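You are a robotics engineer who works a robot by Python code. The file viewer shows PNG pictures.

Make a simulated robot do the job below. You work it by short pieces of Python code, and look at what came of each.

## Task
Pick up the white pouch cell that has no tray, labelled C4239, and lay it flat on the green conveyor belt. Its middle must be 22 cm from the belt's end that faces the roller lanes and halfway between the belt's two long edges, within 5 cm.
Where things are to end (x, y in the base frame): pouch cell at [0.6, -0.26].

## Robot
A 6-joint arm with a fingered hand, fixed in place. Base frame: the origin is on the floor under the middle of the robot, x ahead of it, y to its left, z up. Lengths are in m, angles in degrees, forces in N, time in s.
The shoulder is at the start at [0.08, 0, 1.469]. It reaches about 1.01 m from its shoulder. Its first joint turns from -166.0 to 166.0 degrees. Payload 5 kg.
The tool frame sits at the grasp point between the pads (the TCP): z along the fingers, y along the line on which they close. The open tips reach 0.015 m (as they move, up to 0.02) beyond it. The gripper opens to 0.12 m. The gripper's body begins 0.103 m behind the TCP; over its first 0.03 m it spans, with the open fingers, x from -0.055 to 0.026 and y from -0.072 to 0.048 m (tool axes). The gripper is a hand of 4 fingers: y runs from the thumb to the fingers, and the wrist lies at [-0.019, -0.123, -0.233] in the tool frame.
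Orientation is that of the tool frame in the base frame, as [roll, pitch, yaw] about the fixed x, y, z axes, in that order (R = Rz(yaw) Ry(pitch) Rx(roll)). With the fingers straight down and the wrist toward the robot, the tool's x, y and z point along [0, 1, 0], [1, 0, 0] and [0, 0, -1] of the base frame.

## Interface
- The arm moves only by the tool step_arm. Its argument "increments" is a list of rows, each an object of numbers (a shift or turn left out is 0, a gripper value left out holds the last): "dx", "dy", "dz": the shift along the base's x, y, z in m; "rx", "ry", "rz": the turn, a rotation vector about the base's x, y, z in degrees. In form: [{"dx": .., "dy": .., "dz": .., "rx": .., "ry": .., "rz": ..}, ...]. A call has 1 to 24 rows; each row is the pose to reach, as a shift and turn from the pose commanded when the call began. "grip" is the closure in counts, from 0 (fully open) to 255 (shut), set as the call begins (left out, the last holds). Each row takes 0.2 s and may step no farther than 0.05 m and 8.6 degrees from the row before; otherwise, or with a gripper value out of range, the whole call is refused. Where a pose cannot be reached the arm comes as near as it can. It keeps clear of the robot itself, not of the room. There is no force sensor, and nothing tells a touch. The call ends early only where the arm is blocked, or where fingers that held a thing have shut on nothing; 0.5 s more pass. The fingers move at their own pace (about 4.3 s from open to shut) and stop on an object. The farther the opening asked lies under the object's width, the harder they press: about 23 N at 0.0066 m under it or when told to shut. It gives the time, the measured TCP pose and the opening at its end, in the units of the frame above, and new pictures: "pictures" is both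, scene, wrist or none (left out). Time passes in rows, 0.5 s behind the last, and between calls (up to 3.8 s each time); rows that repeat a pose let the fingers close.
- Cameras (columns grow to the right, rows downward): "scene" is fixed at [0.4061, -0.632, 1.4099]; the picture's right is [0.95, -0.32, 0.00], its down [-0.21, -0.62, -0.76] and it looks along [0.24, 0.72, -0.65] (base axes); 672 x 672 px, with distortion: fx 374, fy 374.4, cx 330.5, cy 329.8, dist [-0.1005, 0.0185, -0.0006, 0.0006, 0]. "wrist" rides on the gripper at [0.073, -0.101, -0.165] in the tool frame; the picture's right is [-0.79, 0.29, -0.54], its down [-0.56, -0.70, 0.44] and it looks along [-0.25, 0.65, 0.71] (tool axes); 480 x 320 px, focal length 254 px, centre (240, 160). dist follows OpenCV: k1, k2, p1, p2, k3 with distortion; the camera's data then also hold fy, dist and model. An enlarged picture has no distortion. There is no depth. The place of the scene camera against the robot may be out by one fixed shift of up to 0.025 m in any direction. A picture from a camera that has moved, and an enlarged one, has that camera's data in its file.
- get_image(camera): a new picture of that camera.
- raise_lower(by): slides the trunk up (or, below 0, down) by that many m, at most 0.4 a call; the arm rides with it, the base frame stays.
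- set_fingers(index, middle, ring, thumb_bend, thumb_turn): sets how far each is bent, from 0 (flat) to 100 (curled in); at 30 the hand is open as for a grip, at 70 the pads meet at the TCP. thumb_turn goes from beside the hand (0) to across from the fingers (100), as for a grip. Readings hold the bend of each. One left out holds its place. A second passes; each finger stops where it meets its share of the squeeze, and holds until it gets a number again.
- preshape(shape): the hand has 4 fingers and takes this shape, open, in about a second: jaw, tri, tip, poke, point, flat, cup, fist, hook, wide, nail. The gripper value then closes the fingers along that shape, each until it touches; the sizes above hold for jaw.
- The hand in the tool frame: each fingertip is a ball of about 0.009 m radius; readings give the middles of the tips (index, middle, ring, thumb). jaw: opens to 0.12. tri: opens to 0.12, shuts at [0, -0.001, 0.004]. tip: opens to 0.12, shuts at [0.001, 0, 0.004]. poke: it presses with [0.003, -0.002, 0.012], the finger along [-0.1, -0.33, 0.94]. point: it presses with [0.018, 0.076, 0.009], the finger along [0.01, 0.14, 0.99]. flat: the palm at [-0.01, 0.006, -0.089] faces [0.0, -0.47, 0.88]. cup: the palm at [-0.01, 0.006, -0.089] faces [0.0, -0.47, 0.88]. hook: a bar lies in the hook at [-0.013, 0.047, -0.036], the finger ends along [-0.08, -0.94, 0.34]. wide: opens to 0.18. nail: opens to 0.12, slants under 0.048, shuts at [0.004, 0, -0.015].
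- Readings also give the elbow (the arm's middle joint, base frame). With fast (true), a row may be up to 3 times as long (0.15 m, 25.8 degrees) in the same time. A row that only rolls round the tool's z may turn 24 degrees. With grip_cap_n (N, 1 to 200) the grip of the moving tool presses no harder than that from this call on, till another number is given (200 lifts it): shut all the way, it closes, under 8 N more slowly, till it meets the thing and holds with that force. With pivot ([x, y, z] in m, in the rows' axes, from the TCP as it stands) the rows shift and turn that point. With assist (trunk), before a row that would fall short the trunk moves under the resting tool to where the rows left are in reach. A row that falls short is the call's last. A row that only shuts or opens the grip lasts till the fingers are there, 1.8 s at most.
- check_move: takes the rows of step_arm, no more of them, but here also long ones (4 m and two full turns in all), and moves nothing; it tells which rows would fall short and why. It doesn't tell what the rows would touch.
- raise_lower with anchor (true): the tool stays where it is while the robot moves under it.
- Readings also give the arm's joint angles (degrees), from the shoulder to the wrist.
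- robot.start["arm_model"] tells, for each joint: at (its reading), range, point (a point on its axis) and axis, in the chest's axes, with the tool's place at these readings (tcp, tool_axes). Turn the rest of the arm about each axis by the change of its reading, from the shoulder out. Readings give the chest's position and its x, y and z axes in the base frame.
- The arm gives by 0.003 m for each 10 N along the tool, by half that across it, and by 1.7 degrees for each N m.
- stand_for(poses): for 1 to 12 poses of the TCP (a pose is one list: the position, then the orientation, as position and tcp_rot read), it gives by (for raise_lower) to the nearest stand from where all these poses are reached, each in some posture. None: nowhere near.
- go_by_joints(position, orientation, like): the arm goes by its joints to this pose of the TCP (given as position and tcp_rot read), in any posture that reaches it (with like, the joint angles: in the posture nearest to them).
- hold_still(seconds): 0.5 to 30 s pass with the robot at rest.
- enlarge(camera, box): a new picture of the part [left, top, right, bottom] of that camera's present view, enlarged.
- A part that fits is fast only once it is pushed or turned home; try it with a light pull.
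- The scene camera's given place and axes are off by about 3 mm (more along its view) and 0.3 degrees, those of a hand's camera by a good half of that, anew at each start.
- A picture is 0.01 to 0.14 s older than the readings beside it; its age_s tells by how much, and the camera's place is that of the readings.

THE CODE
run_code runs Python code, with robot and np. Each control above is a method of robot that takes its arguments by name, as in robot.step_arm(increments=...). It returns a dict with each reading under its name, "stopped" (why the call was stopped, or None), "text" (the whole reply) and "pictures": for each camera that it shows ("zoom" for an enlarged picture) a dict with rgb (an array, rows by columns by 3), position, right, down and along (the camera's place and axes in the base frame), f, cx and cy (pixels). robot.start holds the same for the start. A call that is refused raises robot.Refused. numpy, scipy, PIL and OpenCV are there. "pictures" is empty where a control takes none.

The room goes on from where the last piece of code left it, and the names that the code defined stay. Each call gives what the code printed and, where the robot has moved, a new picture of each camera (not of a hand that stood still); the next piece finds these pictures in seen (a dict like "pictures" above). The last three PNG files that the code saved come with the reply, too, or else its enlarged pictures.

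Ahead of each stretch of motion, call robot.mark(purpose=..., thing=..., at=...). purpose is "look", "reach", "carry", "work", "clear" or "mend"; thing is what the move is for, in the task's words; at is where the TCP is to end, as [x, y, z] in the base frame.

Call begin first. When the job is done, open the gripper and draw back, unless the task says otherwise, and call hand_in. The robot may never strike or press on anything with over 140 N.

Request:
begin()

```text
The code runs in /workdir/runs/start0.
time_s: 0.0
position: [0.6984, -0.15, 1.1625]
tcp_rot: [-180.0, 0.0, 90.1]
gripper_width: 0.1196
shape: jaw
bend: [30.0, 30.0, 30.0, 30.0, 97.0]
fingertips: [[0.0072, 0.0684, 0.0034], [-0.0138, 0.0691, 0.0053], [-0.0357, 0.0686, 0.0003], [-0.0002, -0.0692, 0.0017]]
joint angles: [18.8, 36.4, 0.0, 102.9, 11.5, -103.4, -12.5]
elbow: [0.3367, -0.0879, 1.1632]
trunk travel left (down, up): [-0.748, 0.092]
chest position: [0.0011, -0.0007, 1.4696]
chest axes: [[1.0, -0.0002, -0.0001], [0.0002, 1.0, 0.0001], [0.0001, -0.0001, 1.0]]
at 0 s; pictures: scene, wrist
```

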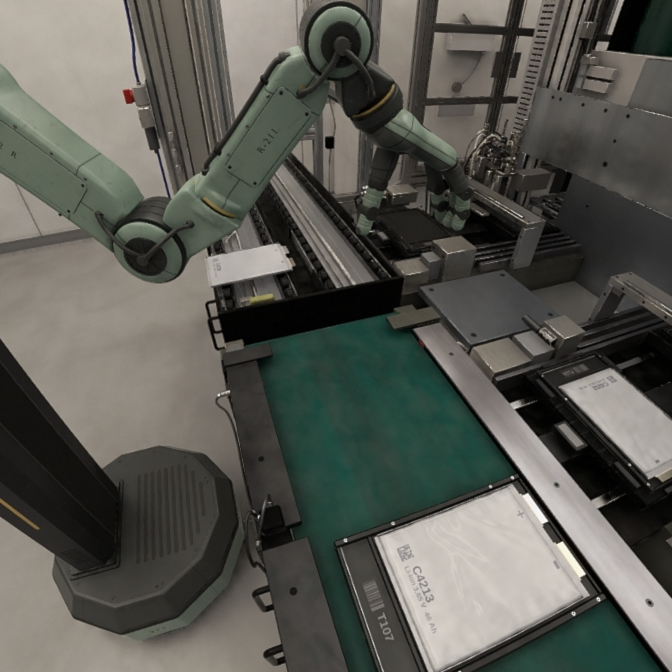

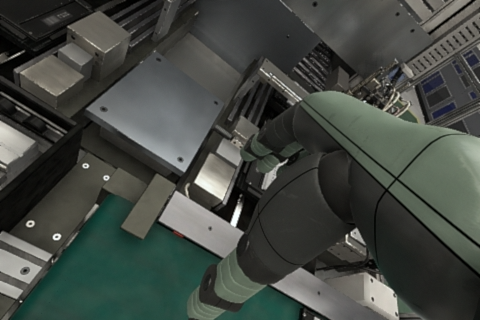

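```python
print(robot.start.keys())
for k,v in robot.start.items():
    if k!='pictures': print(k,v)
for c,p in robot.start['pictures'].items():
    print(c,{k:v for k,v in p.items() if k!='rgb'})
from PIL import Image
z1=robot.enlarge(camera='scene',box=[195,215,307,327])
print(z1['text'])
Image.fromarray(z1['pictures']['zoom']['rgb']).save('z1.png')
z2=robot.enlarge(camera='scene',box=[180,150,440,410])
Image.fromarray(z2['pictures']['zoom']['rgb']).save('z2.png')
print({k:v for k,v in z1['pictures']['zoom'].items() if k!='rgb'})
```

```text
dict_keys(['stopped', 'text', 'time_s', 'position', 'tcp_rot', 'gripper_width', 'shape', 'bend', 'fingertips', 'joint angles', 'elbow', 'trunk travel left (down, up)', 'chest position', 'chest axes', 'pictures', 'arm_model'])
stopped None
text time_s: 0.0
position: [0.6984, -0.15, 1.1625]
tcp_rot: [-180.0, 0.0, 90.1]
gripper_width: 0.1196
shape: jaw
bend: [30.0, 30.0, 30.0, 30.0, 97.0]
fingertips: [[0.0072, 0.0684, 0.0034], [-0.0138, 0.0691, 0.0053], [-0.0357, 0.0686, 0.0003], [-0.0002, -0.0692, 0.0017]]
joint angles: [18.8, 36.4, 0.0, 102.9, 11.5, -103.4, -12.5]
elbow: [0.3367, -0.0879, 1.1632]
trunk travel left (down, up): [-0.748, 0.092]
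chest position: [0.0011, -0.0007, 1.4696]
chest axes: [[1.0, -0.0002, -0.0001], [0.0002, 1.0, 0.0001], [0.0001, -0.0001, 1.0]]
time_s 0.0
position [0.6984, -0.15, 1.1625]
tcp_rot [-180.0, 0.0, 90.1]
gripper_width 0.1196
shape jaw
bend [30.0, 30.0, 30.0, 30.0, 97.0]
fingertips [[0.0072, 0.0684, 0.0034], [-0.0138, 0.0691, 0.0053], [-0.0357, 0.0686, 0.0003], [-0.0002, -0.0692, 0.0017]]
joint angles [18.8, 36.4, 0.0, 102.9, 11.5, -103.4, -12.5]
elbow [0.3367, -0.0879, 1.1632]
trunk travel left (down, up) [-0.748, 0.092]
chest position [0.0011, -0.0007, 1.4696]
chest axes [[1.0, -0.0002, -0.0001], [0.0002, 1.0, 0.0001], [0.0001, -0.0001, 1.0]]
arm_model {'at': [18.8, 36.35, 0.0, 102.86, 11.49, -103.45, -12.49], 'range': [[-164.0, 164.0], [-66.0, 124.0], [0.0, 0.0], [2.0, 147.0], [-164.0, 164.0], [-115.0, 115.0], [-172.0, 172.0]], 'point': [[0.0798, 0.0001, 0.1051], [0.0799, 0.0001, 0.0001], [0.1484, -0.0232, -0.0983], [0.3378, -0.0877, -0.3048], [0.4328, -0.1201, -0.2478], [0.5757, -0.1687, -0.0728], [0.6179, -0.1687, -0.1287]], 'axis': [[0.0001, -0.0001, -1.0], [-0.3222, -0.9467, 0.0], [0.0, 0.0, 0.0], [-0.3222, -0.9467, 0.0], [0.6183, -0.2104, 0.7572], [-0.173, -0.9763, -0.13], [0.6019, -0.0003, -0.7986]], 'slides': [False, False, False, False, False, False, False], 'tcp': [0.6987, -0.1493, -0.3057], 'tool_axes': [[0.0003, 1.0, -0.0001], [1.0, -0.0003, 0.0001], [0.0001, -0.0001, -1.0]]}
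scene {'position': array([ 0.4061, -0.632 ,  1.4099]), 'right': array([ 0.9473, -0.3202,  0.    ]), 'down': array([-0.2092, -0.6188, -0.7572]), 'along': array([ 0.2425,  0.7173, -0.6532]), 'f': 374.0, 'cx': 330.5, 'cy': 329.8, 'fy': 374.4, 'dist': array([-0.1005,  0.0185, -0.0006,  0.0006,  0.    ]), 'model': 'radial', 'age_s': 0.039}
wrist {'position': array([ 0.597 , -0.0773,  1.3288]), 'right': array([ 0.2877, -0.7895,  0.5421]), 'down': array([-0.7006, -0.5594, -0.4429]), 'along': array([ 0.6529, -0.2524, -0.7141]), 'f': 254.0, 'cx': 240.0, 'cy': 160.0, 'age_s': 0.016}
5.83 times; it has an f, cx and cy of its own
{'position': array([ 0.4061, -0.632 ,  1.4099]), 'right': array([ 0.9473, -0.3202,  0.    ]), 'down': array([-0.2092, -0.6188, -0.7572]), 'along': array([ 0.2425,  0.7173, -0.6532]), 'f': 2181.7, 'cx': 809.2, 'cy': 686.0, 'age_s': 0.039}
at 0 s; pictures: z1.png, z2.png
```

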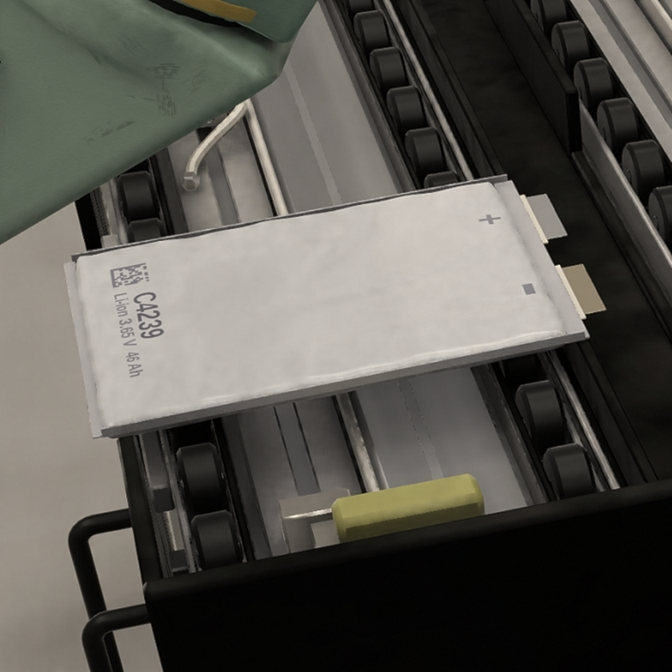

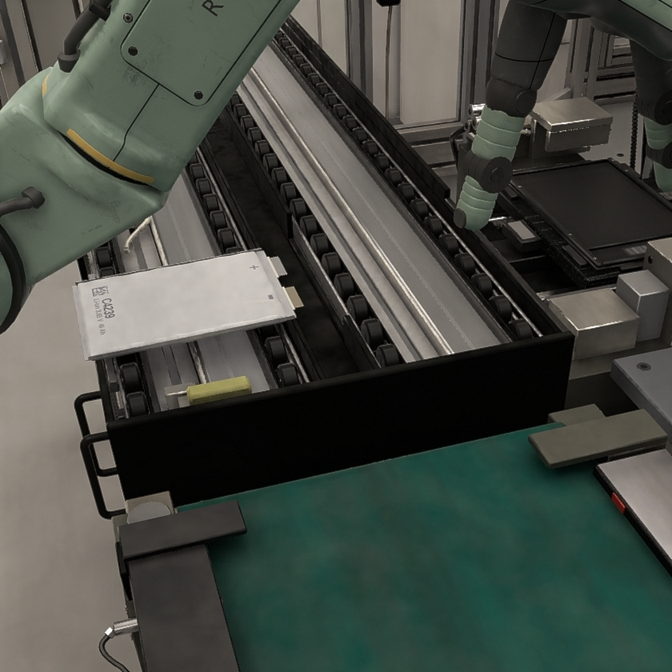

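```python
import cv2
from scipy.spatial.transform import Rotation as Rot
def zoom(cam,box,name):
    z=robot.enlarge(camera=cam,box=box)['pictures']['zoom']
    Image.fromarray(z['rgb']).save(name)
    print(name,z['rgb'].shape,{k:v for k,v in z.items() if k in('f','cx','cy')})
    return z
def ray(p,u,v):
    if 'dist' in p and p['dist'] is not None:
        K=np.array([[p['f'],0,p['cx']],[0,p.get('fy',p['f']),p['cy']],[0,0,1]])
        x,y=cv2.undistortPointsIter(np.array([[[u,v]]],float),K,np.array(p['dist'],float),None,None,(3,100,1e-10))[0,0]
    else:
        x=(u-p['cx'])/p['f'];y=(v-p['cy'])/p['f']
    d=x*np.array(p['right'])+y*np.array(p['down'])+np.array(p['along'])
    return np.array(p['position'],float),d/np.linalg.norm(d)
def onz(p,u,v,z,sh=0):
    o,d=ray(p,u,v);o=o+sh
    return o+d*(z-o[2])/d[2]
def tri(rays):
    A=np.zeros((3,3));b=np.zeros(3)
    for o,d in rays:
        M=np.eye(3)-np.outer(d,d);A+=M;b+=M@o
    X=np.linalg.solve(A,b)
    return X,[np.linalg.norm(np.cross(X-o,d)) for o,d in rays]
def proj(p,X,sh=0):
    q=np.array(X)-(np.array(p['position'])+sh)
    x=q@p['right']/(q@p['along']);y=q@p['down']/(q@p['along'])
    if 'dist' in p:
        k1,k2,p1,p2,k3=p['dist'];r=x*x+y*y;s=1+k1*r+k2*r*r+k3*r**3
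        x,y=x*s+2*p1*x*y+p2*(r+2*x*x),y*s+p1*(r+2*y*y)+2*p2*x*y
    return np.array([p['f']*x+p['cx'],p.get('fy',p['f'])*y+p['cy']])
np.set_printoptions(precision=4,suppress=True)
Z1=z1['pictures']['zoom'];Z2=z2['pictures']['zoom']
S0=robot.start['pictures']['scene'];W0=robot.start['pictures']['wrist']
Z3=zoom('scene',[370,220,600,450],'z3.png')
Z4=zoom('wrist',[0,20,280,300],'z4.png')
Z5=zoom('scene',[345,130,485,270],'z5.png')
```

```text
z3.png (672, 672, 3) {'f': 1016.3, 'cx': -107.6, 'cy': 319.9}
z4.png (320, 480, 3) {'f': 290.3, 'cx': 274.3, 'cy': 160.0}
z5.png (672, 672, 3) {'f': 1689.1, 'cx': -61.6, 'cy': 942.3}
at 0 s; pictures: z3.png, z4.png, z5.png
```

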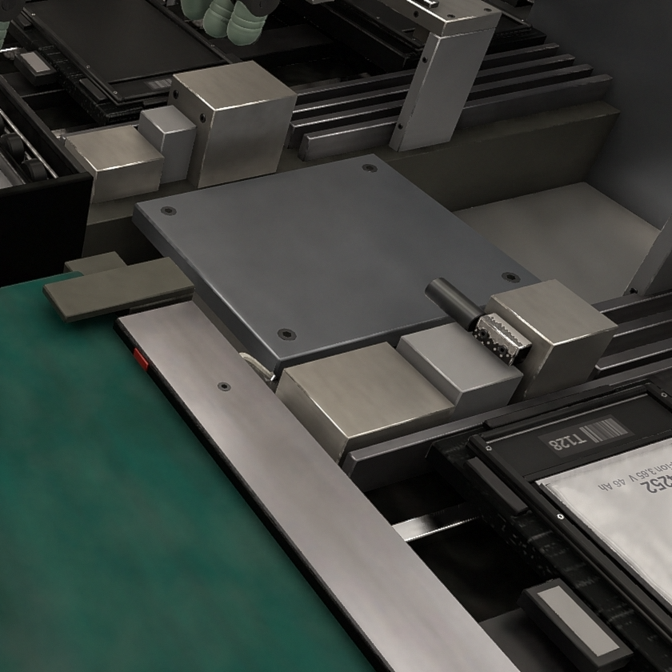

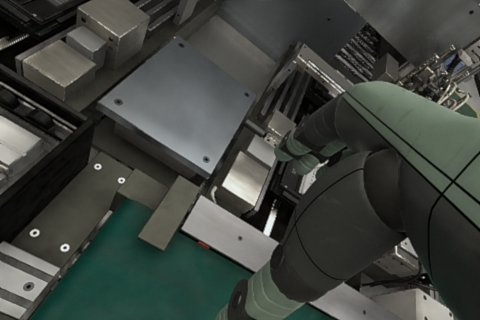

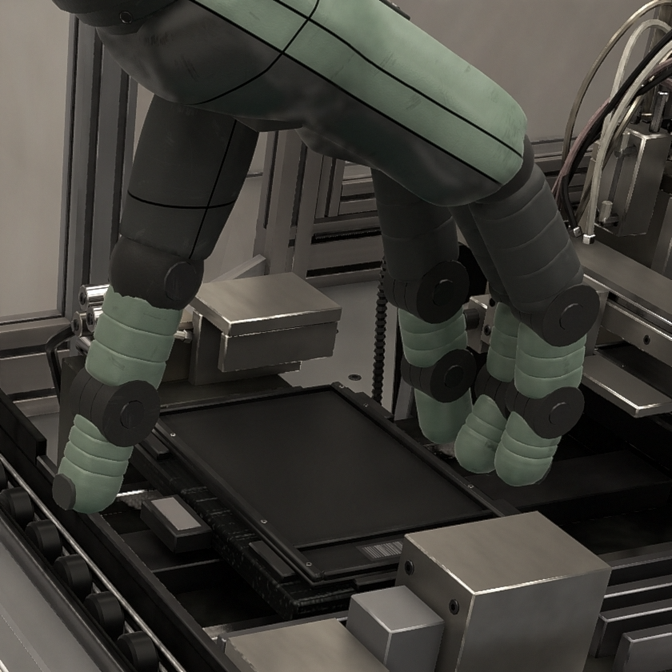

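```python
st=robot.start
def Rof(r): return Rot.from_euler('xyz',r['tcp_rot'],degrees=True).as_matrix()
R0=Rof(st);P0=np.array(st['position'])
tips=[P0+R0@np.array(t) for t in st['fingertips']]
for t in tips: print(t,proj(Z5,t),proj(W0,t))
Z6=zoom('wrist',[70,80,250,260],'z6.png')
Z7=zoom('wrist',[90,150,240,250],'z7.png')
Z8=zoom('wrist',[80,40,260,170],'z8.png')
for n,z in (('z6',Z6),('z7',Z7),('z8',Z8)):
    Image.fromarray(z['rgb']).resize((960,640),Image.LANCZOS).save(n+'.png')
```

```text
[ 0.7668 -0.1427  1.1591] [457.2333 414.0945] [248.6576 152.6224]
[ 0.7675 -0.1637  1.1572] [490.5547 442.8251] [264.073  164.8213]
[ 0.7671 -0.1856  1.1622] [528.5592 455.3361] [283.5291 175.0165]
[ 0.6292 -0.1503  1.1608] [109.9447 473.3563] [201.509  307.6866]
z6.png (320, 480, 3) {'f': 451.6, 'cx': 382.2, 'cy': 142.2}
z7.png (320, 480, 3) {'f': 812.9, 'cx': 480.0, 'cy': 32.0}
z8.png (320, 480, 3) {'f': 625.3, 'cx': 412.3, 'cy': 295.4}
at 0 s; pictures: z6.png, z7.png, z8.png
```

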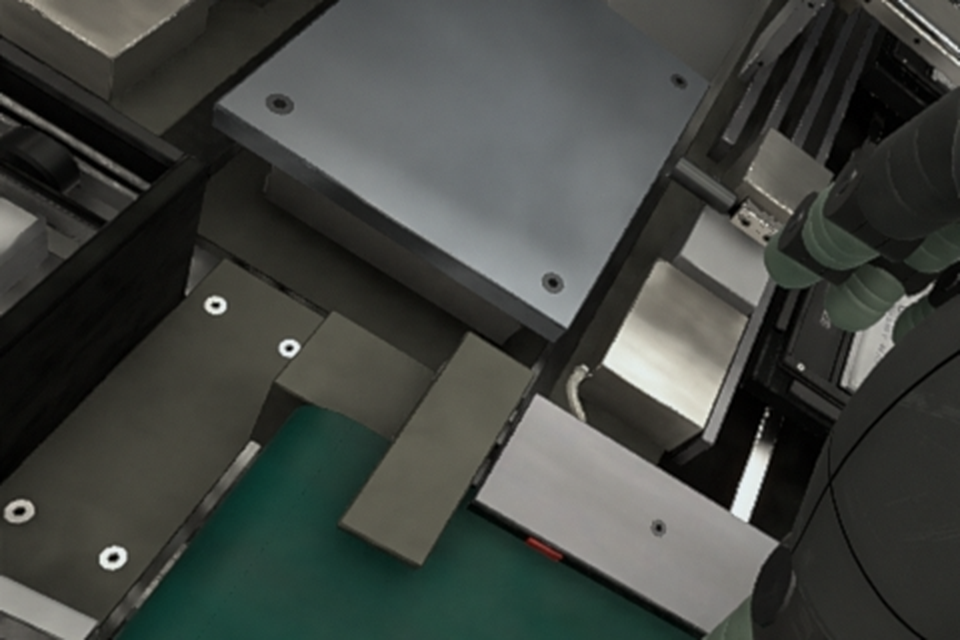

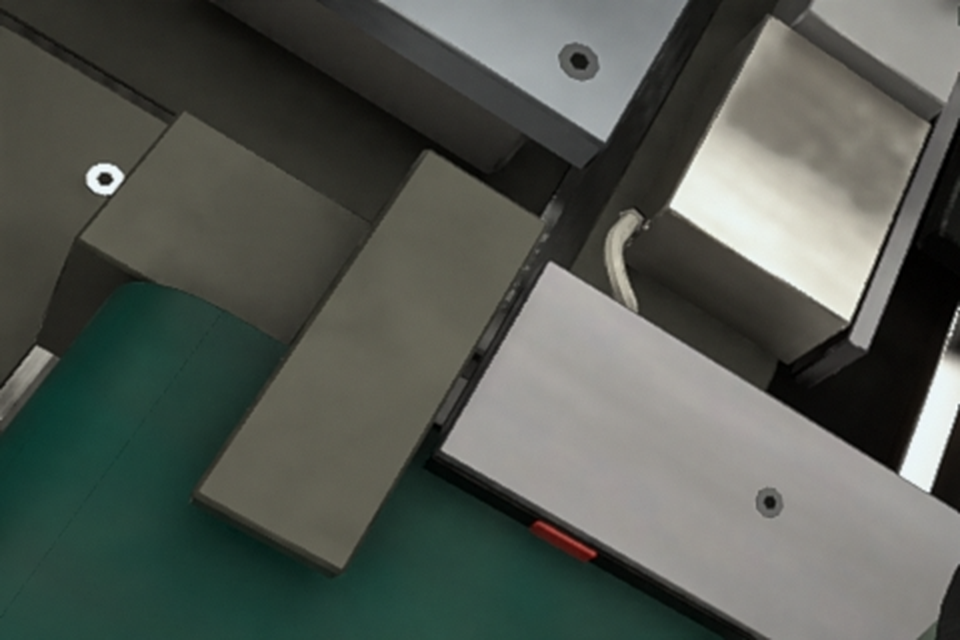

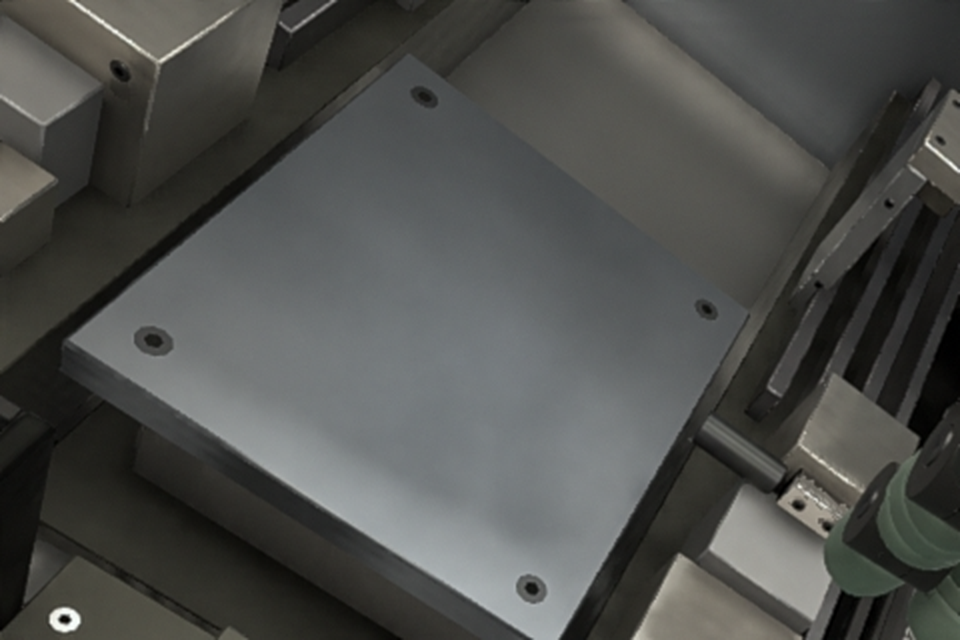

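```python
from scipy.optimize import least_squares
h=lambda u,v:(u/2,v/2)
M={'s1':((Z3,168.5,211),(Z8,*h(153,341))),
's2':((Z3,370,168),(Z8,*h(424,96))),
's3':((Z3,510.5,277),(Z8,*h(706,309))),
's4':((Z3,286.5,334.5),(Z8,*h(531,588))),
'rail screw':((Z3,223.5,386),(Z7,*h(769,502))),
'rail corner':((Z3,119,319),(Z7,*h(440,449))),
'rail corner2':((Z3,191,301),(Z7,*h(549,262))),
'tab1':((Z3,43,285),(Z7,*h(195,493))),
'tab2':((Z3,66,317),(Z7,*h(341,569))),
'red':((Z3,141,358),(Z7,*h(564,540))),
'block':((Z3,64,263),(Z7,*h(80,237))),
}
tp=[(443,417),(478,449),(522,460),(93,484)]
def res(s):
    r=[]
    for k,(a,b) in M.items():
        o,d=ray(*a);o2,d2=ray(*b);n=np.cross(d,d2);n/=np.linalg.norm(n)
        r.append((o+s-o2)@n/0.002)
    for t,p in zip(tips,tp):
        r+=list((proj(Z5,t,s)-p)/6)
    r+=list(s/0.015)
    return r
s=least_squares(res,np.zeros(3));print(s.x,s.fun)
SH=s.x
for sh in (np.zeros(3),SH):
  for k,(a,b) in M.items():
    o,d=ray(*a);print(k,*tri([(o+sh,d),ray(*b)]))
for z in (0.9,0.95,1.0):
    c=[onz(Z1,*p,z,SH) for p in [(64,263),(512,180),(589,336),(92,437)]]
    print(z,np.array(c),[np.linalg.norm(c[i]-c[(i+1)%4]) for i in range(4)])
for z in (0.88,0.9,0.92,0.95):
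    c=[onz(S0,*p,z,SH) for p in [(374,537),(514,484),(588,594),(432,672)]]
    print(z,np.array(c),[np.linalg.norm(c[i]-c[(i+1)%4]) for i in range(4)])
```

```text
[ 0.0155  0.0146 -0.0062] [-0.0078 -0.3026 -0.2792  0.1345  0.1335 -0.0252  0.2283  0.368   0.4419
  0.0904  1.1767  0.251   0.4133  0.0988  0.0436 -0.7591  0.4018 -1.401
 -0.4781  1.0349  0.9746 -0.4143]
s1 [0.9413 0.0774 0.8285] [np.float64(0.0033903962580985655), np.float64(0.0033903962580984176)]
s2 [1.1816 0.0779 0.8295] [np.float64(0.0016961121685343276), np.float64(0.0016961121685343712)]
s3 [ 1.1857 -0.1159  0.8265] [np.float64(0.0015679772451912322), np.float64(0.0015679772451914083)]
s4 [ 0.9452 -0.116   0.8246] [np.float64(0.0032485058130206973), np.float64(0.0032485058130208477)]
rail screw [ 0.7951 -0.2217  0.9075] [np.float64(0.00371791689500028), np.float64(0.003717916895000411)]
rail corner [ 0.761  -0.1325  0.9063] [np.float64(0.003969373829591837), np.float64(0.003969373829591769)]
rail corner2 [ 0.8229 -0.1325  0.908 ] [np.float64(0.0037697681387743056), np.float64(0.003769768138774436)]
tab1 [ 0.7188 -0.0869  0.9155] [np.float64(0.00473974063299008), np.float64(0.004739740632990204)]
tab2 [ 0.72   -0.1252  0.9136] [np.float64(0.004735811668958673), np.float64(0.004735811668958777)]
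red [ 0.7576 -0.1737  0.9031] [np.float64(0.004044763789942191), np.float64(0.004044763789942337)]
block [ 0.7707 -0.0272  0.8812] [np.float64(0.005399986974927776), np.float64(0.005399986974927539)]
s1 [0.941  0.0754 0.8348] [np.float64(7.762104165386689e-06), np.float64(7.762104165257869e-06)]
s2 [1.1779 0.0764 0.8352] [np.float64(0.00030255626561861954), np.float64(0.00030255626561849415)]
s3 [ 1.1783 -0.1155  0.8353] [np.float64(0.00027920372947921835), np.float64(0.00027920372947903214)]
s4 [ 0.9425 -0.116   0.8339] [np.float64(0.00013449283957359744), np.float64(0.00013449283957349346)]
rail screw [ 0.7947 -0.22    0.9163] [np.float64(0.00013349638581790506), np.float64(0.00013349638581798987)]
rail corner [ 0.762  -0.1326  0.9143] [np.float64(2.515214156199126e-05), np.float64(2.5152141562195e-05)]
rail corner2 [ 0.8227 -0.1325  0.9155] [np.float64(0.00022833221850542606), np.float64(0.000228332218505209)]
tab1 [ 0.7209 -0.0879  0.9231] [np.float64(0.0003679746216418082), np.float64(0.00036797462164166466)]
tab2 [ 0.7219 -0.1255  0.9217] [np.float64(0.0004419356220170684), np.float64(0.0004419356220170904)]
red [ 0.7583 -0.173   0.9118] [np.float64(9.035446472541822e-05), np.float64(9.035446472527359e-05)]
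block [ 0.7721 -0.0289  0.8888] [np.float64(0.0011766542558276913), np.float64(0.0011766542558274504)]
0.9 [[0.3813 0.3242 0.9   ]
 [0.5925 0.3365 0.9   ]
 [0.5926 0.1867 0.9   ]
 [0.3816 0.1764 0.9   ]] [np.float64(0.21147452349918633), np.float64(0.1497454786613199), np.float64(0.21120881331866062), np.float64(0.14783603153282662)]
0.95 [[0.3853 0.2307 0.95  ]
 [0.5755 0.2418 0.95  ]
 [0.5756 0.1069 0.95  ]
 [0.3856 0.0976 0.95  ]] [np.float64(0.19048179553057415), np.float64(0.1348804913992547), np.float64(0.19024246196244582), np.float64(0.13316059194523133)]
1.0 [[0.3893 0.1373 1.    ]
 [0.5585 0.1471 1.    ]
 [0.5586 0.0271 1.    ]
 [0.3895 0.0188 1.    ]] [np.float64(0.1694890675619619), np.float64(0.12001550413718949), np.float64(0.16927611060623088), np.float64(0.11848515235763617)]
0.88 [[ 0.5356 -0.4609  0.88  ]
 [ 0.7625 -0.4635  0.88  ]
 [ 0.7578 -0.6205  0.88  ]
 [ 0.538  -0.617   0.88  ]] [np.float64(0.22692892499633893), np.float64(0.1570896931296532), np.float64(0.21987988060712294), np.float64(0.156109304374434)]
0.9 [[ 0.5312 -0.4669  0.9   ]
 [ 0.7495 -0.4694  0.9   ]
 [ 0.745  -0.6204  0.9   ]
 [ 0.5335 -0.617   0.9   ]] [np.float64(0.21826230889412432), np.float64(0.15109029898458617), np.float64(0.21148247373687273), np.float64(0.15014735214195055)]
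0.92 [[ 0.5269 -0.4729  0.92  ]
 [ 0.7365 -0.4752  0.92  ]
 [ 0.7321 -0.6203  0.92  ]
 [ 0.5291 -0.617   0.92  ]] [np.float64(0.2095956927919096), np.float64(0.14509090483951892), np.float64(0.20308506686662256), np.float64(0.1441853999094671)]
0.95 [[ 0.5204 -0.4818  0.95  ]
 [ 0.7169 -0.484   0.95  ]
 [ 0.7129 -0.6201  0.95  ]
 [ 0.5224 -0.617   0.95  ]] [np.float64(0.19659576863858755), np.float64(0.13609181362191833), np.float64(0.1904889565612473), np.float64(0.1352424715607419)]
at 0 s; pictures: none, as the robot has not moved
```

```python
def sray(p,u,v):
    o,d=ray(p,u,v);return o+SH,d
print(tri([sray(Z3,92,177),ray(Z6,*h(205,163))]))
Z9=zoom('scene',[330,400,602,672],'z9.png')
Z10=zoom('wrist',[0,70,120,200],'z10.png')
Image.fromarray(Z10['rgb']).resize((960,640),Image.LANCZOS).save('z10.png')
Z11=zoom('scene',[300,210,412,322],'z11.png')
```

```text
(array([0.8379, 0.0553, 0.9079]), [np.float64(0.0007890531316553414), np.float64(0.0007890531316554174)])
z9.png (672, 672, 3) {'f': 789.4, 'cx': 11.6, 'cy': -148.7}
z10.png (320, 480, 3) {'f': 625.3, 'cx': 590.8, 'cy': 221.5}
z11.png (672, 672, 3) {'f': 2212.7, 'cx': 182.6, 'cy': 717.9}
at 0 s; pictures: z9.png, z10.png, z11.png
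```

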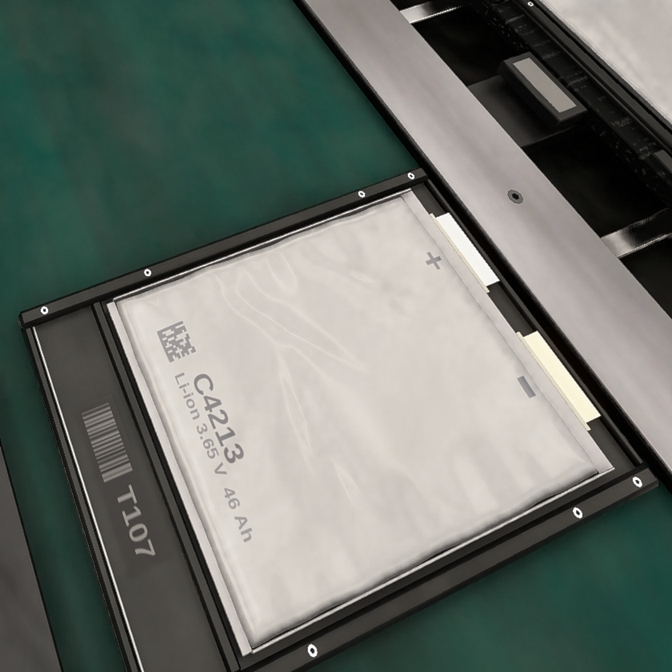

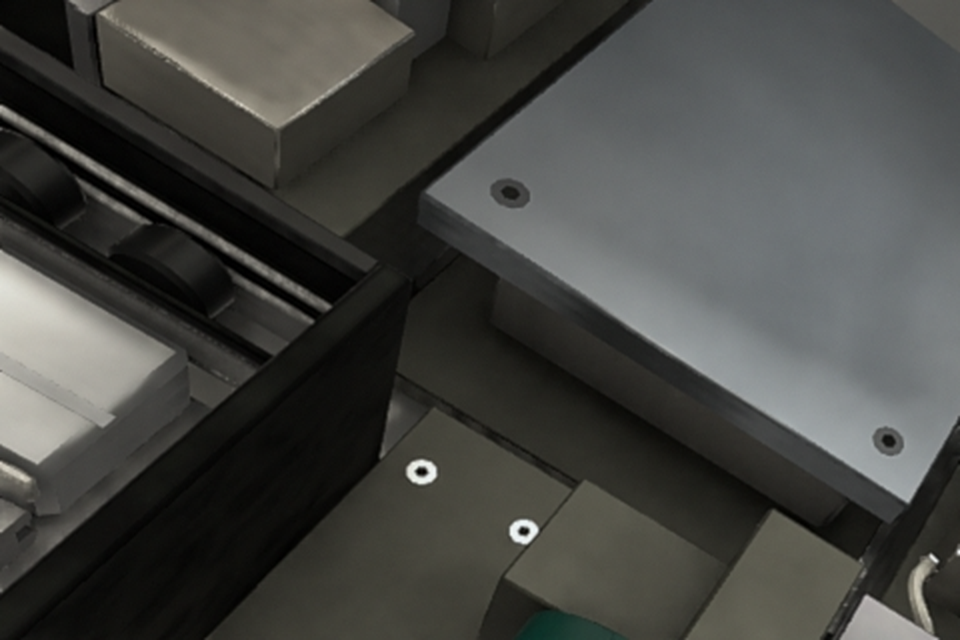

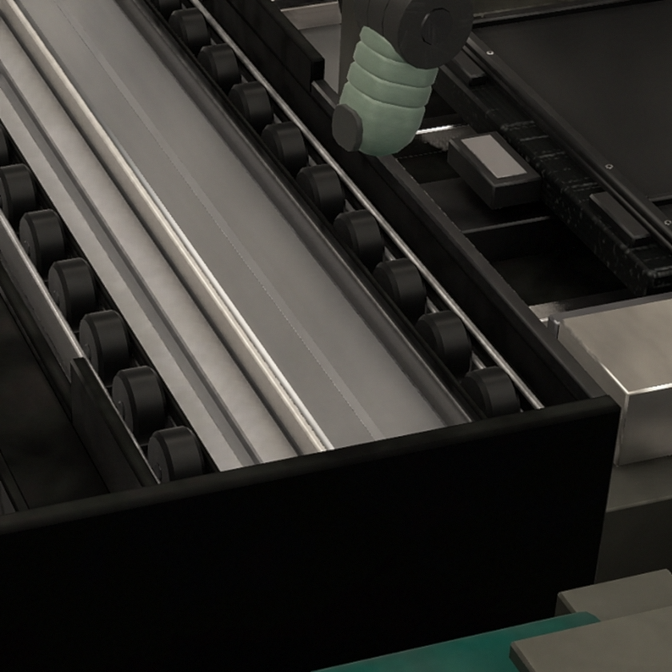

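```python
print(tri([sray(Z11,617,401),ray(Z10,*h(410,281))]))
for z in (0.905,0.91,0.915):
    c=[onz(Z9,*p,z,SH) for p in [(107,305),(412,190),(614,470),(243,657)]]
    print(z,np.array(c),[round(np.linalg.norm(c[i]-c[(i+1)%4]),4) for i in range(4)])
    c=[onz(Z1,*p,z,SH) for p in [(64,263),(512,180),(589,336),(92,437)]]
    print(z,np.array(c),np.mean(c,0),[round(np.linalg.norm(c[i]-c[(i+1)%4]),4) for i in range(4)])
for yaw in (181,1):
    print(yaw,robot.stand_for(poses=[[0.49,0.24,1.03,180,0,yaw],[0.49,0.24,0.9,180,0,yaw],[0.6,-0.26,0.9,180,0,yaw],[0.55,0,1.0,180,0,yaw],[0.6,-0.26,1.08,180,0,yaw]])['text'])
    rows=[dict(zip(('dx','dy','dz'),map(float,np.array(p)-P0)),rz=yaw-90.) for p in ([0.49,0.24,1.03],[0.49,0.24,0.9],[0.49,0.24,0.98],[0.6,-0.26,0.98],[0.6,-0.26,0.9],[0.6,-0.26,1.08])]
    print(robot.check_move(increments=rows)['text'])
```

```text
(array([0.8343, 0.0514, 0.9134]), [np.float64(1.4445666352967941e-05), np.float64(1.4445666352962253e-05)])
0.905 [[ 0.5301 -0.4694  0.905 ]
 [ 0.7445 -0.4698  0.905 ]
 [ 0.7422 -0.6222  0.905 ]
 [ 0.5289 -0.6202  0.905 ]] [np.float64(0.2144), np.float64(0.1524), np.float64(0.2134), np.float64(0.1508)]
0.905 [[0.3817 0.3149 0.905 ]
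 [0.5908 0.327  0.905 ]
 [0.5909 0.1788 0.905 ]
 [0.382  0.1685 0.905 ]] [0.4863 0.2473 0.905 ] [np.float64(0.2094), np.float64(0.1483), np.float64(0.2091), np.float64(0.1464)]
0.91 [[ 0.529  -0.4709  0.91  ]
 [ 0.7412 -0.4713  0.91  ]
 [ 0.739  -0.6221  0.91  ]
 [ 0.5278 -0.6202  0.91  ]] [np.float64(0.2122), np.float64(0.1509), np.float64(0.2112), np.float64(0.1493)]
0.91 [[0.3821 0.3055 0.91  ]
 [0.5891 0.3175 0.91  ]
 [0.5892 0.1708 0.91  ]
 [0.3824 0.1606 0.91  ]] [0.4857 0.2386 0.91  ] [np.float64(0.2073), np.float64(0.1468), np.float64(0.207), np.float64(0.1449)]
0.915 [[ 0.5279 -0.4724  0.915 ]
 [ 0.738  -0.4728  0.915 ]
 [ 0.7358 -0.6221  0.915 ]
 [ 0.5267 -0.6202  0.915 ]] [np.float64(0.2101), np.float64(0.1493), np.float64(0.2091), np.float64(0.1478)]
0.915 [[0.3825 0.2962 0.915 ]
 [0.5874 0.3081 0.915 ]
 [0.5875 0.1628 0.915 ]
 [0.3828 0.1527 0.915 ]] [0.485  0.2299 0.915 ] [np.float64(0.2052), np.float64(0.1453), np.float64(0.2049), np.float64(0.1434)]
181 by: None
would fall short: row 4, 5, 6 (row 4: joint 5 at its end (1 is at the shoulder); short by 0.35 m and 0.0 degrees; no clear posture reaches the last pose from here; with assist the robot looks for a place from which the rows are in reach)
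fingertips at the last pose, as now bent (base frame): [[0.591, -0.192, 1.077], [0.613, -0.19, 1.076], [0.635, -0.19, 1.081], [0.602, -0.328, 1.079]]
1 by: None
would fall short: row 1, 2, 3, 4 (row 1: joint 5 at its end (1 is at the shoulder); short by 0.209 m and 40.0 degrees; another posture of the arm reaches the last pose; with assist the robot looks for a place from which the rows are in reach)
fingertips at the last pose, as now bent (base frame): [[0.61, -0.327, 1.077], [0.588, -0.329, 1.076], [0.566, -0.329, 1.081], [0.599, -0.19, 1.079]]
at 0 s; pictures: scene, wrist
```

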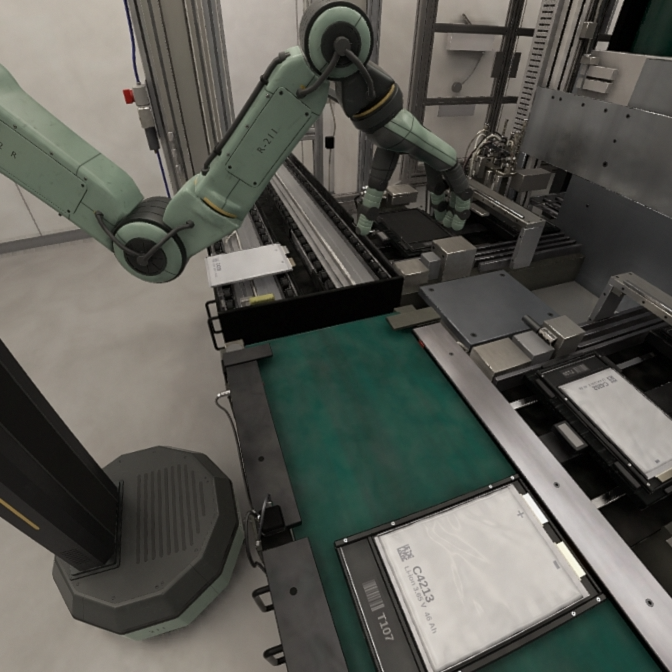

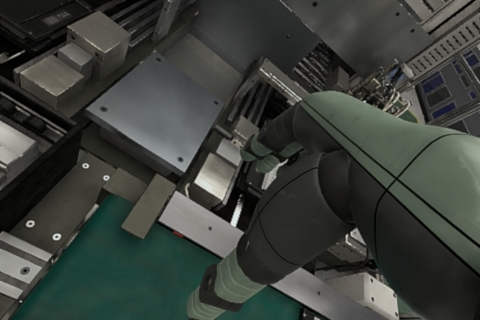

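```python
am=st['arm_model'];AT=np.array(am['at']);RG=np.array(am['range'])
CH=np.array(st['chest position'])
def fk(q,ch=CH,pts=False):
    R=np.eye(3);t=np.zeros(3);L=[]
    for i in range(7):
        a=np.array(am['axis'][i]);p=np.array(am['point'][i])
        L.append(R@p+t+ch)
        if np.linalg.norm(a)<.5: continue
        Ri=Rot.from_rotvec(a/np.linalg.norm(a)*np.radians(q[i]-AT[i])).as_matrix()
        t=t+R@(p-Ri@p);R=R@Ri
    P=R@np.array(am['tcp'])+t+ch;RR=R@np.array(am['tool_axes']).T
    return (P,RR,L) if pts else (P,RR)
idx=[0,1,3,4,5,6]
def ik(P,R,q0,ch=CH):
    def f(x):
        q=np.zeros(7);q[idx]=x;p,r=fk(q,ch)
        return np.r_[(p-P)*5,Rot.from_matrix(r@R.T).as_rotvec()]
    s=least_squares(f,np.array(q0)[idx]);q=np.zeros(7);q[idx]=s.x
    return q,np.linalg.norm(s.fun)
def Ry_(yaw): return Rot.from_euler('xyz',[180,0,yaw],degrees=True).as_matrix()
np.set_printoptions(precision=3,suppress=True,linewidth=150)
def walk(way,q,ch=CH,n=6,pr=True):
    for (a,b) in zip(way[:-1],way[1:]):
        for t in np.linspace(0,1,n+1)[1:]:
            w=np.array(a)*(1-t)+np.array(b)*t
            q,e=ik(w[:3],Ry_(w[3]),q,ch)
            if pr: print(w,q.round(0),round(e,4),fk(q,ch,True)[2][3])
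    return q
q=walk([[*P0,90],[0.49,0.24,1.03,182],[0.49,0.24,0.9,182]],AT)
qp=q
for dz in (0,0.09):
  for z in (0.9,0.97,1.05):
    q=walk([[0.49,0.24,0.9,182],[0.6,-0.26,z,90]],qp,CH+[0,0,dz],pr=False)
    print(dz,z,q.round(0))
    walk([[0.6,-0.26,z,90],[0.6,-0.26,z,180]],q,CH+[0,0,dz])
```

```text
[  0.664  -0.085   1.14  105.333] [  16.   30.    0.  109.   19. -106.  -21.] 0.0 [ 0.311 -0.067  1.138]
[  0.629  -0.02    1.118 120.667] [  12.   26.    0.  113.   26. -108.  -28.] 0.0 [ 0.287 -0.046  1.12 ]
[  0.594   0.045   1.096 136.   ] [   7.   22.    0.  116.   31. -110.  -35.] 0.0 [ 0.266 -0.024  1.106]
[  0.559   0.11    1.074 151.333] [   1.   19.    0.  116.   35. -111.  -43.] 0.0 [ 0.248 -0.003  1.097]
[  0.525   0.175   1.052 166.667] [  -7.   17.    0.  114.   37. -112.  -50.] 0.0 [0.235 0.018 1.091]
[  0.49   0.24   1.03 182.  ] [ -15.   17.    0.  110.   39. -112.  -57.] 0.0 [0.229 0.04  1.091]
[  0.49    0.24    1.008 182.   ] [ -15.   15.    0.  108.   38. -109.  -59.] 0.0 [0.219 0.037 1.087]
[  0.49    0.24    0.987 182.   ] [ -15.   14.    0.  106.   38. -106.  -61.] 0.0 [0.211 0.035 1.084]
[  0.49    0.24    0.965 182.   ] [ -15.   13.    0.  104.   37. -103.  -64.] 0.0 [0.204 0.033 1.081]
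[  0.49    0.24    0.943 182.   ] [ -15.   12.    0.  101.   37. -101.  -66.] 0.0 [0.197 0.031 1.079]
[  0.49    0.24    0.922 182.   ] [-15.  11.   0.  99.  36. -98. -68.] 0.0 [0.192 0.03  1.077]
[  0.49   0.24   0.9  182.  ] [-15.  10.   0.  96.  36. -95. -70.] 0.0 [0.188 0.029 1.076]
0 0.9 [ 35.  15.   0.  89.  21. -74. -36.]
[  0.6   -0.26   0.9  105.  ] [ 37.  19.   0.  83.  29. -79. -52.] 0.0 [ 0.216 -0.104  1.098]
[  0.6   -0.26   0.9  120.  ] [ 39.  24.   0.  76.  34. -86. -67.] 0.0 [ 0.237 -0.125  1.113]
[  0.6   -0.26   0.9  135.  ] [ 39.  29.   0.  68.  37. -92. -81.] 0.0 [ 0.261 -0.146  1.132]
[  0.6   -0.26   0.9  150.  ] [ 38.  35.   0.  58.  37. -97. -95.] 0.0 [ 0.288 -0.164  1.157]
[  0.6   -0.26   0.9  165.  ] [  37.   41.    0.   46.   35. -101. -110.] 0.0 [ 0.318 -0.18   1.189]
[  0.6   -0.26   0.9  180.  ] [  35.   49.    0.   30.   30. -101. -125.] 0.0 [ 0.353 -0.193  1.233]
0 0.97 [ 35.  18.   0.  98.  20. -84. -32.]
[  0.6   -0.26   0.97 105.  ] [ 37.  21.   0.  92.  28. -89. -47.] 0.0 [ 0.226 -0.112  1.104]
[  0.6   -0.26   0.97 120.  ] [ 39.  25.   0.  85.  34. -95. -61.] 0.0 [ 0.244 -0.131  1.118]
[  0.6   -0.26   0.97 135.  ] [  39.   30.    0.   78.   37. -100.  -74.] 0.0 [ 0.266 -0.15   1.137]
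[  0.6   -0.26   0.97 150.  ] [  38.   35.    0.   69.   38. -106.  -88.] 0.0 [ 0.289 -0.166  1.159]
[  0.6   -0.26   0.97 165.  ] [  37.   40.    0.   59.   37. -111. -102.] 0.0 [ 0.315 -0.178  1.185]
[  0.6   -0.26   0.97 180.  ] [  35.   46.    0.   49.   33. -114. -117.] 0.0 [ 0.341 -0.185  1.213]
0 1.05 [ 35.  22.   0. 105.  20. -95. -27.]
[  0.6   -0.26   1.05 105.  ] [ 37.  25.   0. 100.  29. -99. -41.] 0.0 [ 0.248 -0.128  1.119]
[  0.6   -0.26   1.05 120.  ] [  39.   29.    0.   93.   35. -104.  -54.] 0.0 [ 0.263 -0.146  1.134]
[  0.6   -0.26   1.05 135.  ] [  39.   34.    0.   86.   39. -109.  -67.] 0.0 [ 0.281 -0.162  1.152]
[  0.6   -0.26   1.05 150.  ] [  38.   38.    0.   77.   41. -115.  -80.] 0.0 [ 0.301 -0.175  1.173]
[  0.6   -0.26   1.05 165.  ] [  37.   43.    0.   69.   40. -120.  -94.] 0.0 [ 0.323 -0.184  1.196]
[  0.6   -0.26   1.05 180.  ] [  35.   47.    0.   60.   37. -125. -109.] 0.0 [ 0.345 -0.188  1.22 ]
0.09 0.9 [ 35.  15.   0.  74.  24. -60. -42.]
[  0.6   -0.26   0.9  105.  ] [ 37.  20.   0.  67.  31. -66. -60.] 0.0 [ 0.218 -0.106  1.189]
[  0.6   -0.26   0.9  120.  ] [ 39.  25.   0.  59.  36. -72. -76.] 0.0 [ 0.242 -0.13   1.207]
[  0.6   -0.26   0.9  135.  ] [ 39.  32.   0.  48.  38. -78. -92.] 0.0 [ 0.272 -0.155  1.233]
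[  0.6   -0.26   0.9  150.  ] [  38.   41.    0.   31.   37.  -80. -108.] 0.0 [ 0.312 -0.183  1.276]
[  0.6   -0.26   0.9  165.  ] [  37.   50.    0.   12.   34.  -78. -124.] 0.0431 [ 0.351 -0.205  1.33 ]
[  0.6   -0.26   0.9  180.  ] [  35.   51.    0.   12.   29.  -82. -134.] 0.1087 [ 0.36  -0.198  1.335]
0.09 0.97 [ 35.  15.   0.  86.  22. -71. -37.]
[  0.6   -0.26   0.97 105.  ] [ 37.  19.   0.  80.  29. -76. -54.] 0.0 [ 0.215 -0.103  1.187]
[  0.6   -0.26   0.97 120.  ] [ 39.  24.   0.  73.  34. -83. -69.] 0.0 [ 0.236 -0.125  1.202]
[  0.6   -0.26   0.97 135.  ] [ 39.  29.   0.  64.  37. -89. -83.] 0.0 [ 0.261 -0.146  1.223]
[  0.6   -0.26   0.97 150.  ] [ 38.  35.   0.  54.  37. -94. -97.] 0.0 [ 0.29  -0.166  1.249]
[  0.6   -0.26   0.97 165.  ] [  37.   42.    0.   40.   34.  -97. -112.] 0.0 [ 0.322 -0.183  1.285]
[  0.6   -0.26   0.97 180.  ] [  35.   54.    0.   16.   29.  -93. -130.] 0.0 [ 0.37  -0.205  1.355]
0.09 1.05 [ 35.  17.   0.  96.  20. -82. -32.]
[  0.6   -0.26   1.05 105.  ] [ 37.  21.   0.  91.  29. -87. -47.] 0.0 [ 0.224 -0.11   1.193]
[  0.6   -0.26   1.05 120.  ] [ 39.  25.   0.  84.  34. -93. -62.] 0.0 [ 0.243 -0.13   1.207]
[  0.6   -0.26   1.05 135.  ] [ 39.  30.   0.  76.  37. -99. -75.] 0.0 [ 0.264 -0.149  1.226]
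[  0.6   -0.26   1.05 150.  ] [  38.   35.    0.   67.   38. -105.  -89.] 0.0 [ 0.289 -0.165  1.248]
[  0.6   -0.26   1.05 165.  ] [  37.   40.    0.   58.   36. -110. -103.] 0.0 [ 0.314 -0.177  1.274]
[  0.6   -0.26   1.05 180.  ] [  35.   46.    0.   47.   32. -113. -118.] 0.0 [ 0.341 -0.185  1.304]
at 0 s; pictures: none, as the robot has not moved
```

```python
robot.mark(purpose='reach',thing='white pouch cell C4239',at=[0.486,0.238,0.9])
r=robot.preshape(shape='wide');print(r['text'])
Z12=zoom('scene',[335,110,505,280],'z12.png')
def rows_from(Ps,Rs,Pc,Rc):
    out=[]
    for p,R in zip(Ps,Rs):
        d=np.array(p)-Pc;w=Rot.from_matrix(R@Rc.T).as_rotvec(degrees=True)
        out.append(dict(zip(('dx','dy','dz','rx','ry','rz'),map(float,np.r_[d,w]))))
    return out
def steps(Ps,Rs,Pc,Rc):
    Ps=[Pc]+list(Ps);Rs=[Rc]+list(Rs)
    return max(np.linalg.norm(np.array(a)-b) for a,b in zip(Ps[1:],Ps)),max(np.degrees(Rot.from_matrix(a@b.T).magnitude()) for a,b in zip(Rs[1:],Rs))
Pc=np.array(r['position']);Rc=Rof(r)
N=18;t=np.arange(1,N+1)/N;s=3*t**2-2*t**3
H=np.array([0.486,0.225,1.0])
Ps=[np.r_[Pc[:2]+(H-Pc)[:2]*k,Pc[2]+(H[2]-Pc[2])*k] for k in s];Rs=[Ry_(90.1+(182-90.1)*k) for k in s]
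print(steps(Ps,Rs,Pc,Rc))
rows=rows_from(Ps,Rs,Pc,Rc)
print(robot.check_move(increments=rows)['text'])
```

```text
time_s: 0.9
position: [0.6984, -0.1498, 1.1626]
tcp_rot: [-180.0, 0.0, 90.1]
gripper_width: 0.1784
shape: wide
bend: [15.0, 16.0, 15.0, 0.0, 100.0]
fingertips: [[0.0076, 0.0984, -0.0174], [-0.0147, 0.0977, -0.0189], [-0.0359, 0.096, -0.0188], [-0.0001, -0.0997, -0.0176]]
joint angles: [18.8, 36.4, 0.0, 102.9, 11.5, -103.4, -12.5]
elbow: [0.3367, -0.0879, 1.1632]
trunk travel left (down, up): [-0.748, 0.092]
chest position: [0.001, -0.0007, 1.4696]
chest axes: [[1.0, 0.0001, -0.0001], [-0.0001, 1.0, 0.0001], [0.0001, -0.0001, 1.0]]
z12.png (672, 672, 3) {'f': 1379.4, 'cx': -12.3, 'cy': 855.7}
(np.float64(0.03821413241224749), np.float64(7.626817558299041))
every row is in reach
fingertips at the last pose, as now bent (base frame): [[0.475, 0.323, 1.018], [0.497, 0.324, 1.018], [0.519, 0.323, 1.019], [0.49, 0.125, 1.018]]
at 1 s; pictures: scene, wrist, z12.png
```

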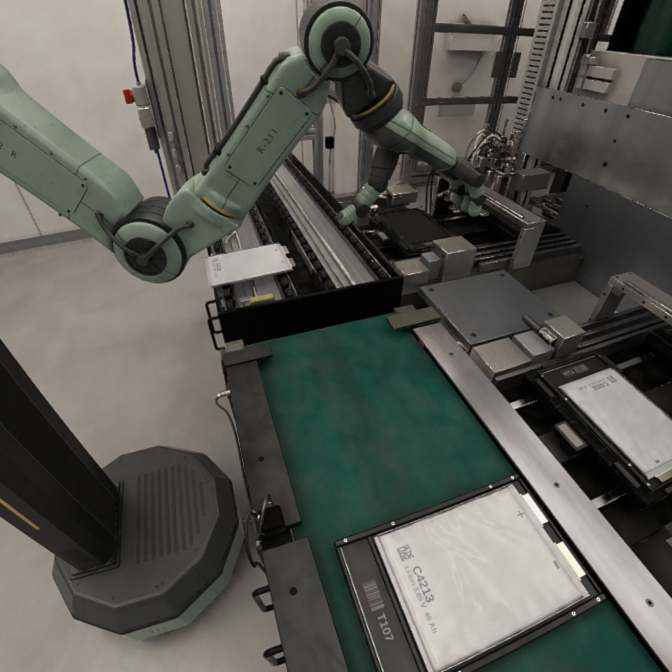

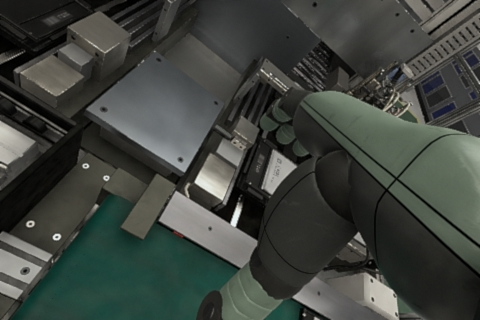

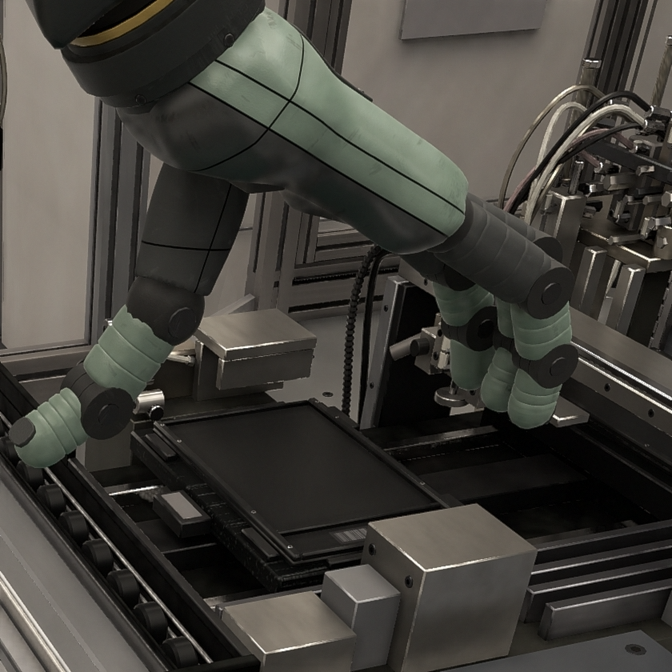

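```python
def ony(p,u,v,y):
    o,d=sray(p,u,v);return o+d*(y-o[1])/d[1]
def tool(X,P=P0,R=R0): return R.T@(X-P)
print('jaw thumb',[tool(ony(Z5,*p,-0.15-w)) for p,w in (((182,281),0.013),((133,414),0.011))])
print('jaw ring',[tool(ony(Z5,*p,-0.186-w)) for p,w in (((572,320),0.011),((563,412),0.010))])
print('jaw index',[tool(ony(Z5,*p,-0.142-w)) for p,w in (((446,293),0.011),((456,378),0.010))])
print('wide thumb',[tool(ony(Z12,*p,-0.15-w)) for p,w in (((182,322),0.013),((108,417),0.011))])
print('wide ring',[tool(ony(Z12,*p,-0.186-w)) for p,w in (((553,293),0.011),((560,367),0.010))])
for t in r['fingertips']: print(proj(Z12,P0+R0@np.array(t),SH))
for t in st['fingertips']: print(proj(Z5,P0+R0@np.array(t),SH))
Z13=zoom('scene',[320,140,432,252],'z13.png')
Z14=zoom('scene',[405,130,517,242],'z14.png')
Z15=zoom('scene',[200,245,260,305],'z15.png')
```

```text
jaw thumb [array([-0.013, -0.047, -0.064]), array([-0.011, -0.059, -0.024])]
jaw ring [array([-0.047,  0.067, -0.051]), array([-0.046,  0.073, -0.02 ])]
jaw index [array([-0.003,  0.052, -0.045]), array([-0.002,  0.063, -0.016])]
wide thumb [array([-0.013, -0.049, -0.062]), array([-0.011, -0.075, -0.029])]
wide ring [array([-0.047,  0.082, -0.069]), array([-0.046,  0.095, -0.039])]
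[472.769 371.083]
[503.613 387.763]
[531.511 408.683]
[ 35.547 442.988]
[444.506 419.48 ]
[478.593 449.262]
[517.445 462.411]
[ 84.594 481.132]
z13.png (672, 672, 3) {'f': 2134.2, 'cx': 67.8, 'cy': 1117.0}
z14.png (672, 672, 3) {'f': 2062.8, 'cx': -413.3, 'cy': 1159.7}
z15.png (672, 672, 3) {'f': 4049.8, 'cx': 1438.5, 'cy': 937.0}
at 1 s; pictures: z13.png, z14.png, z15.png
```

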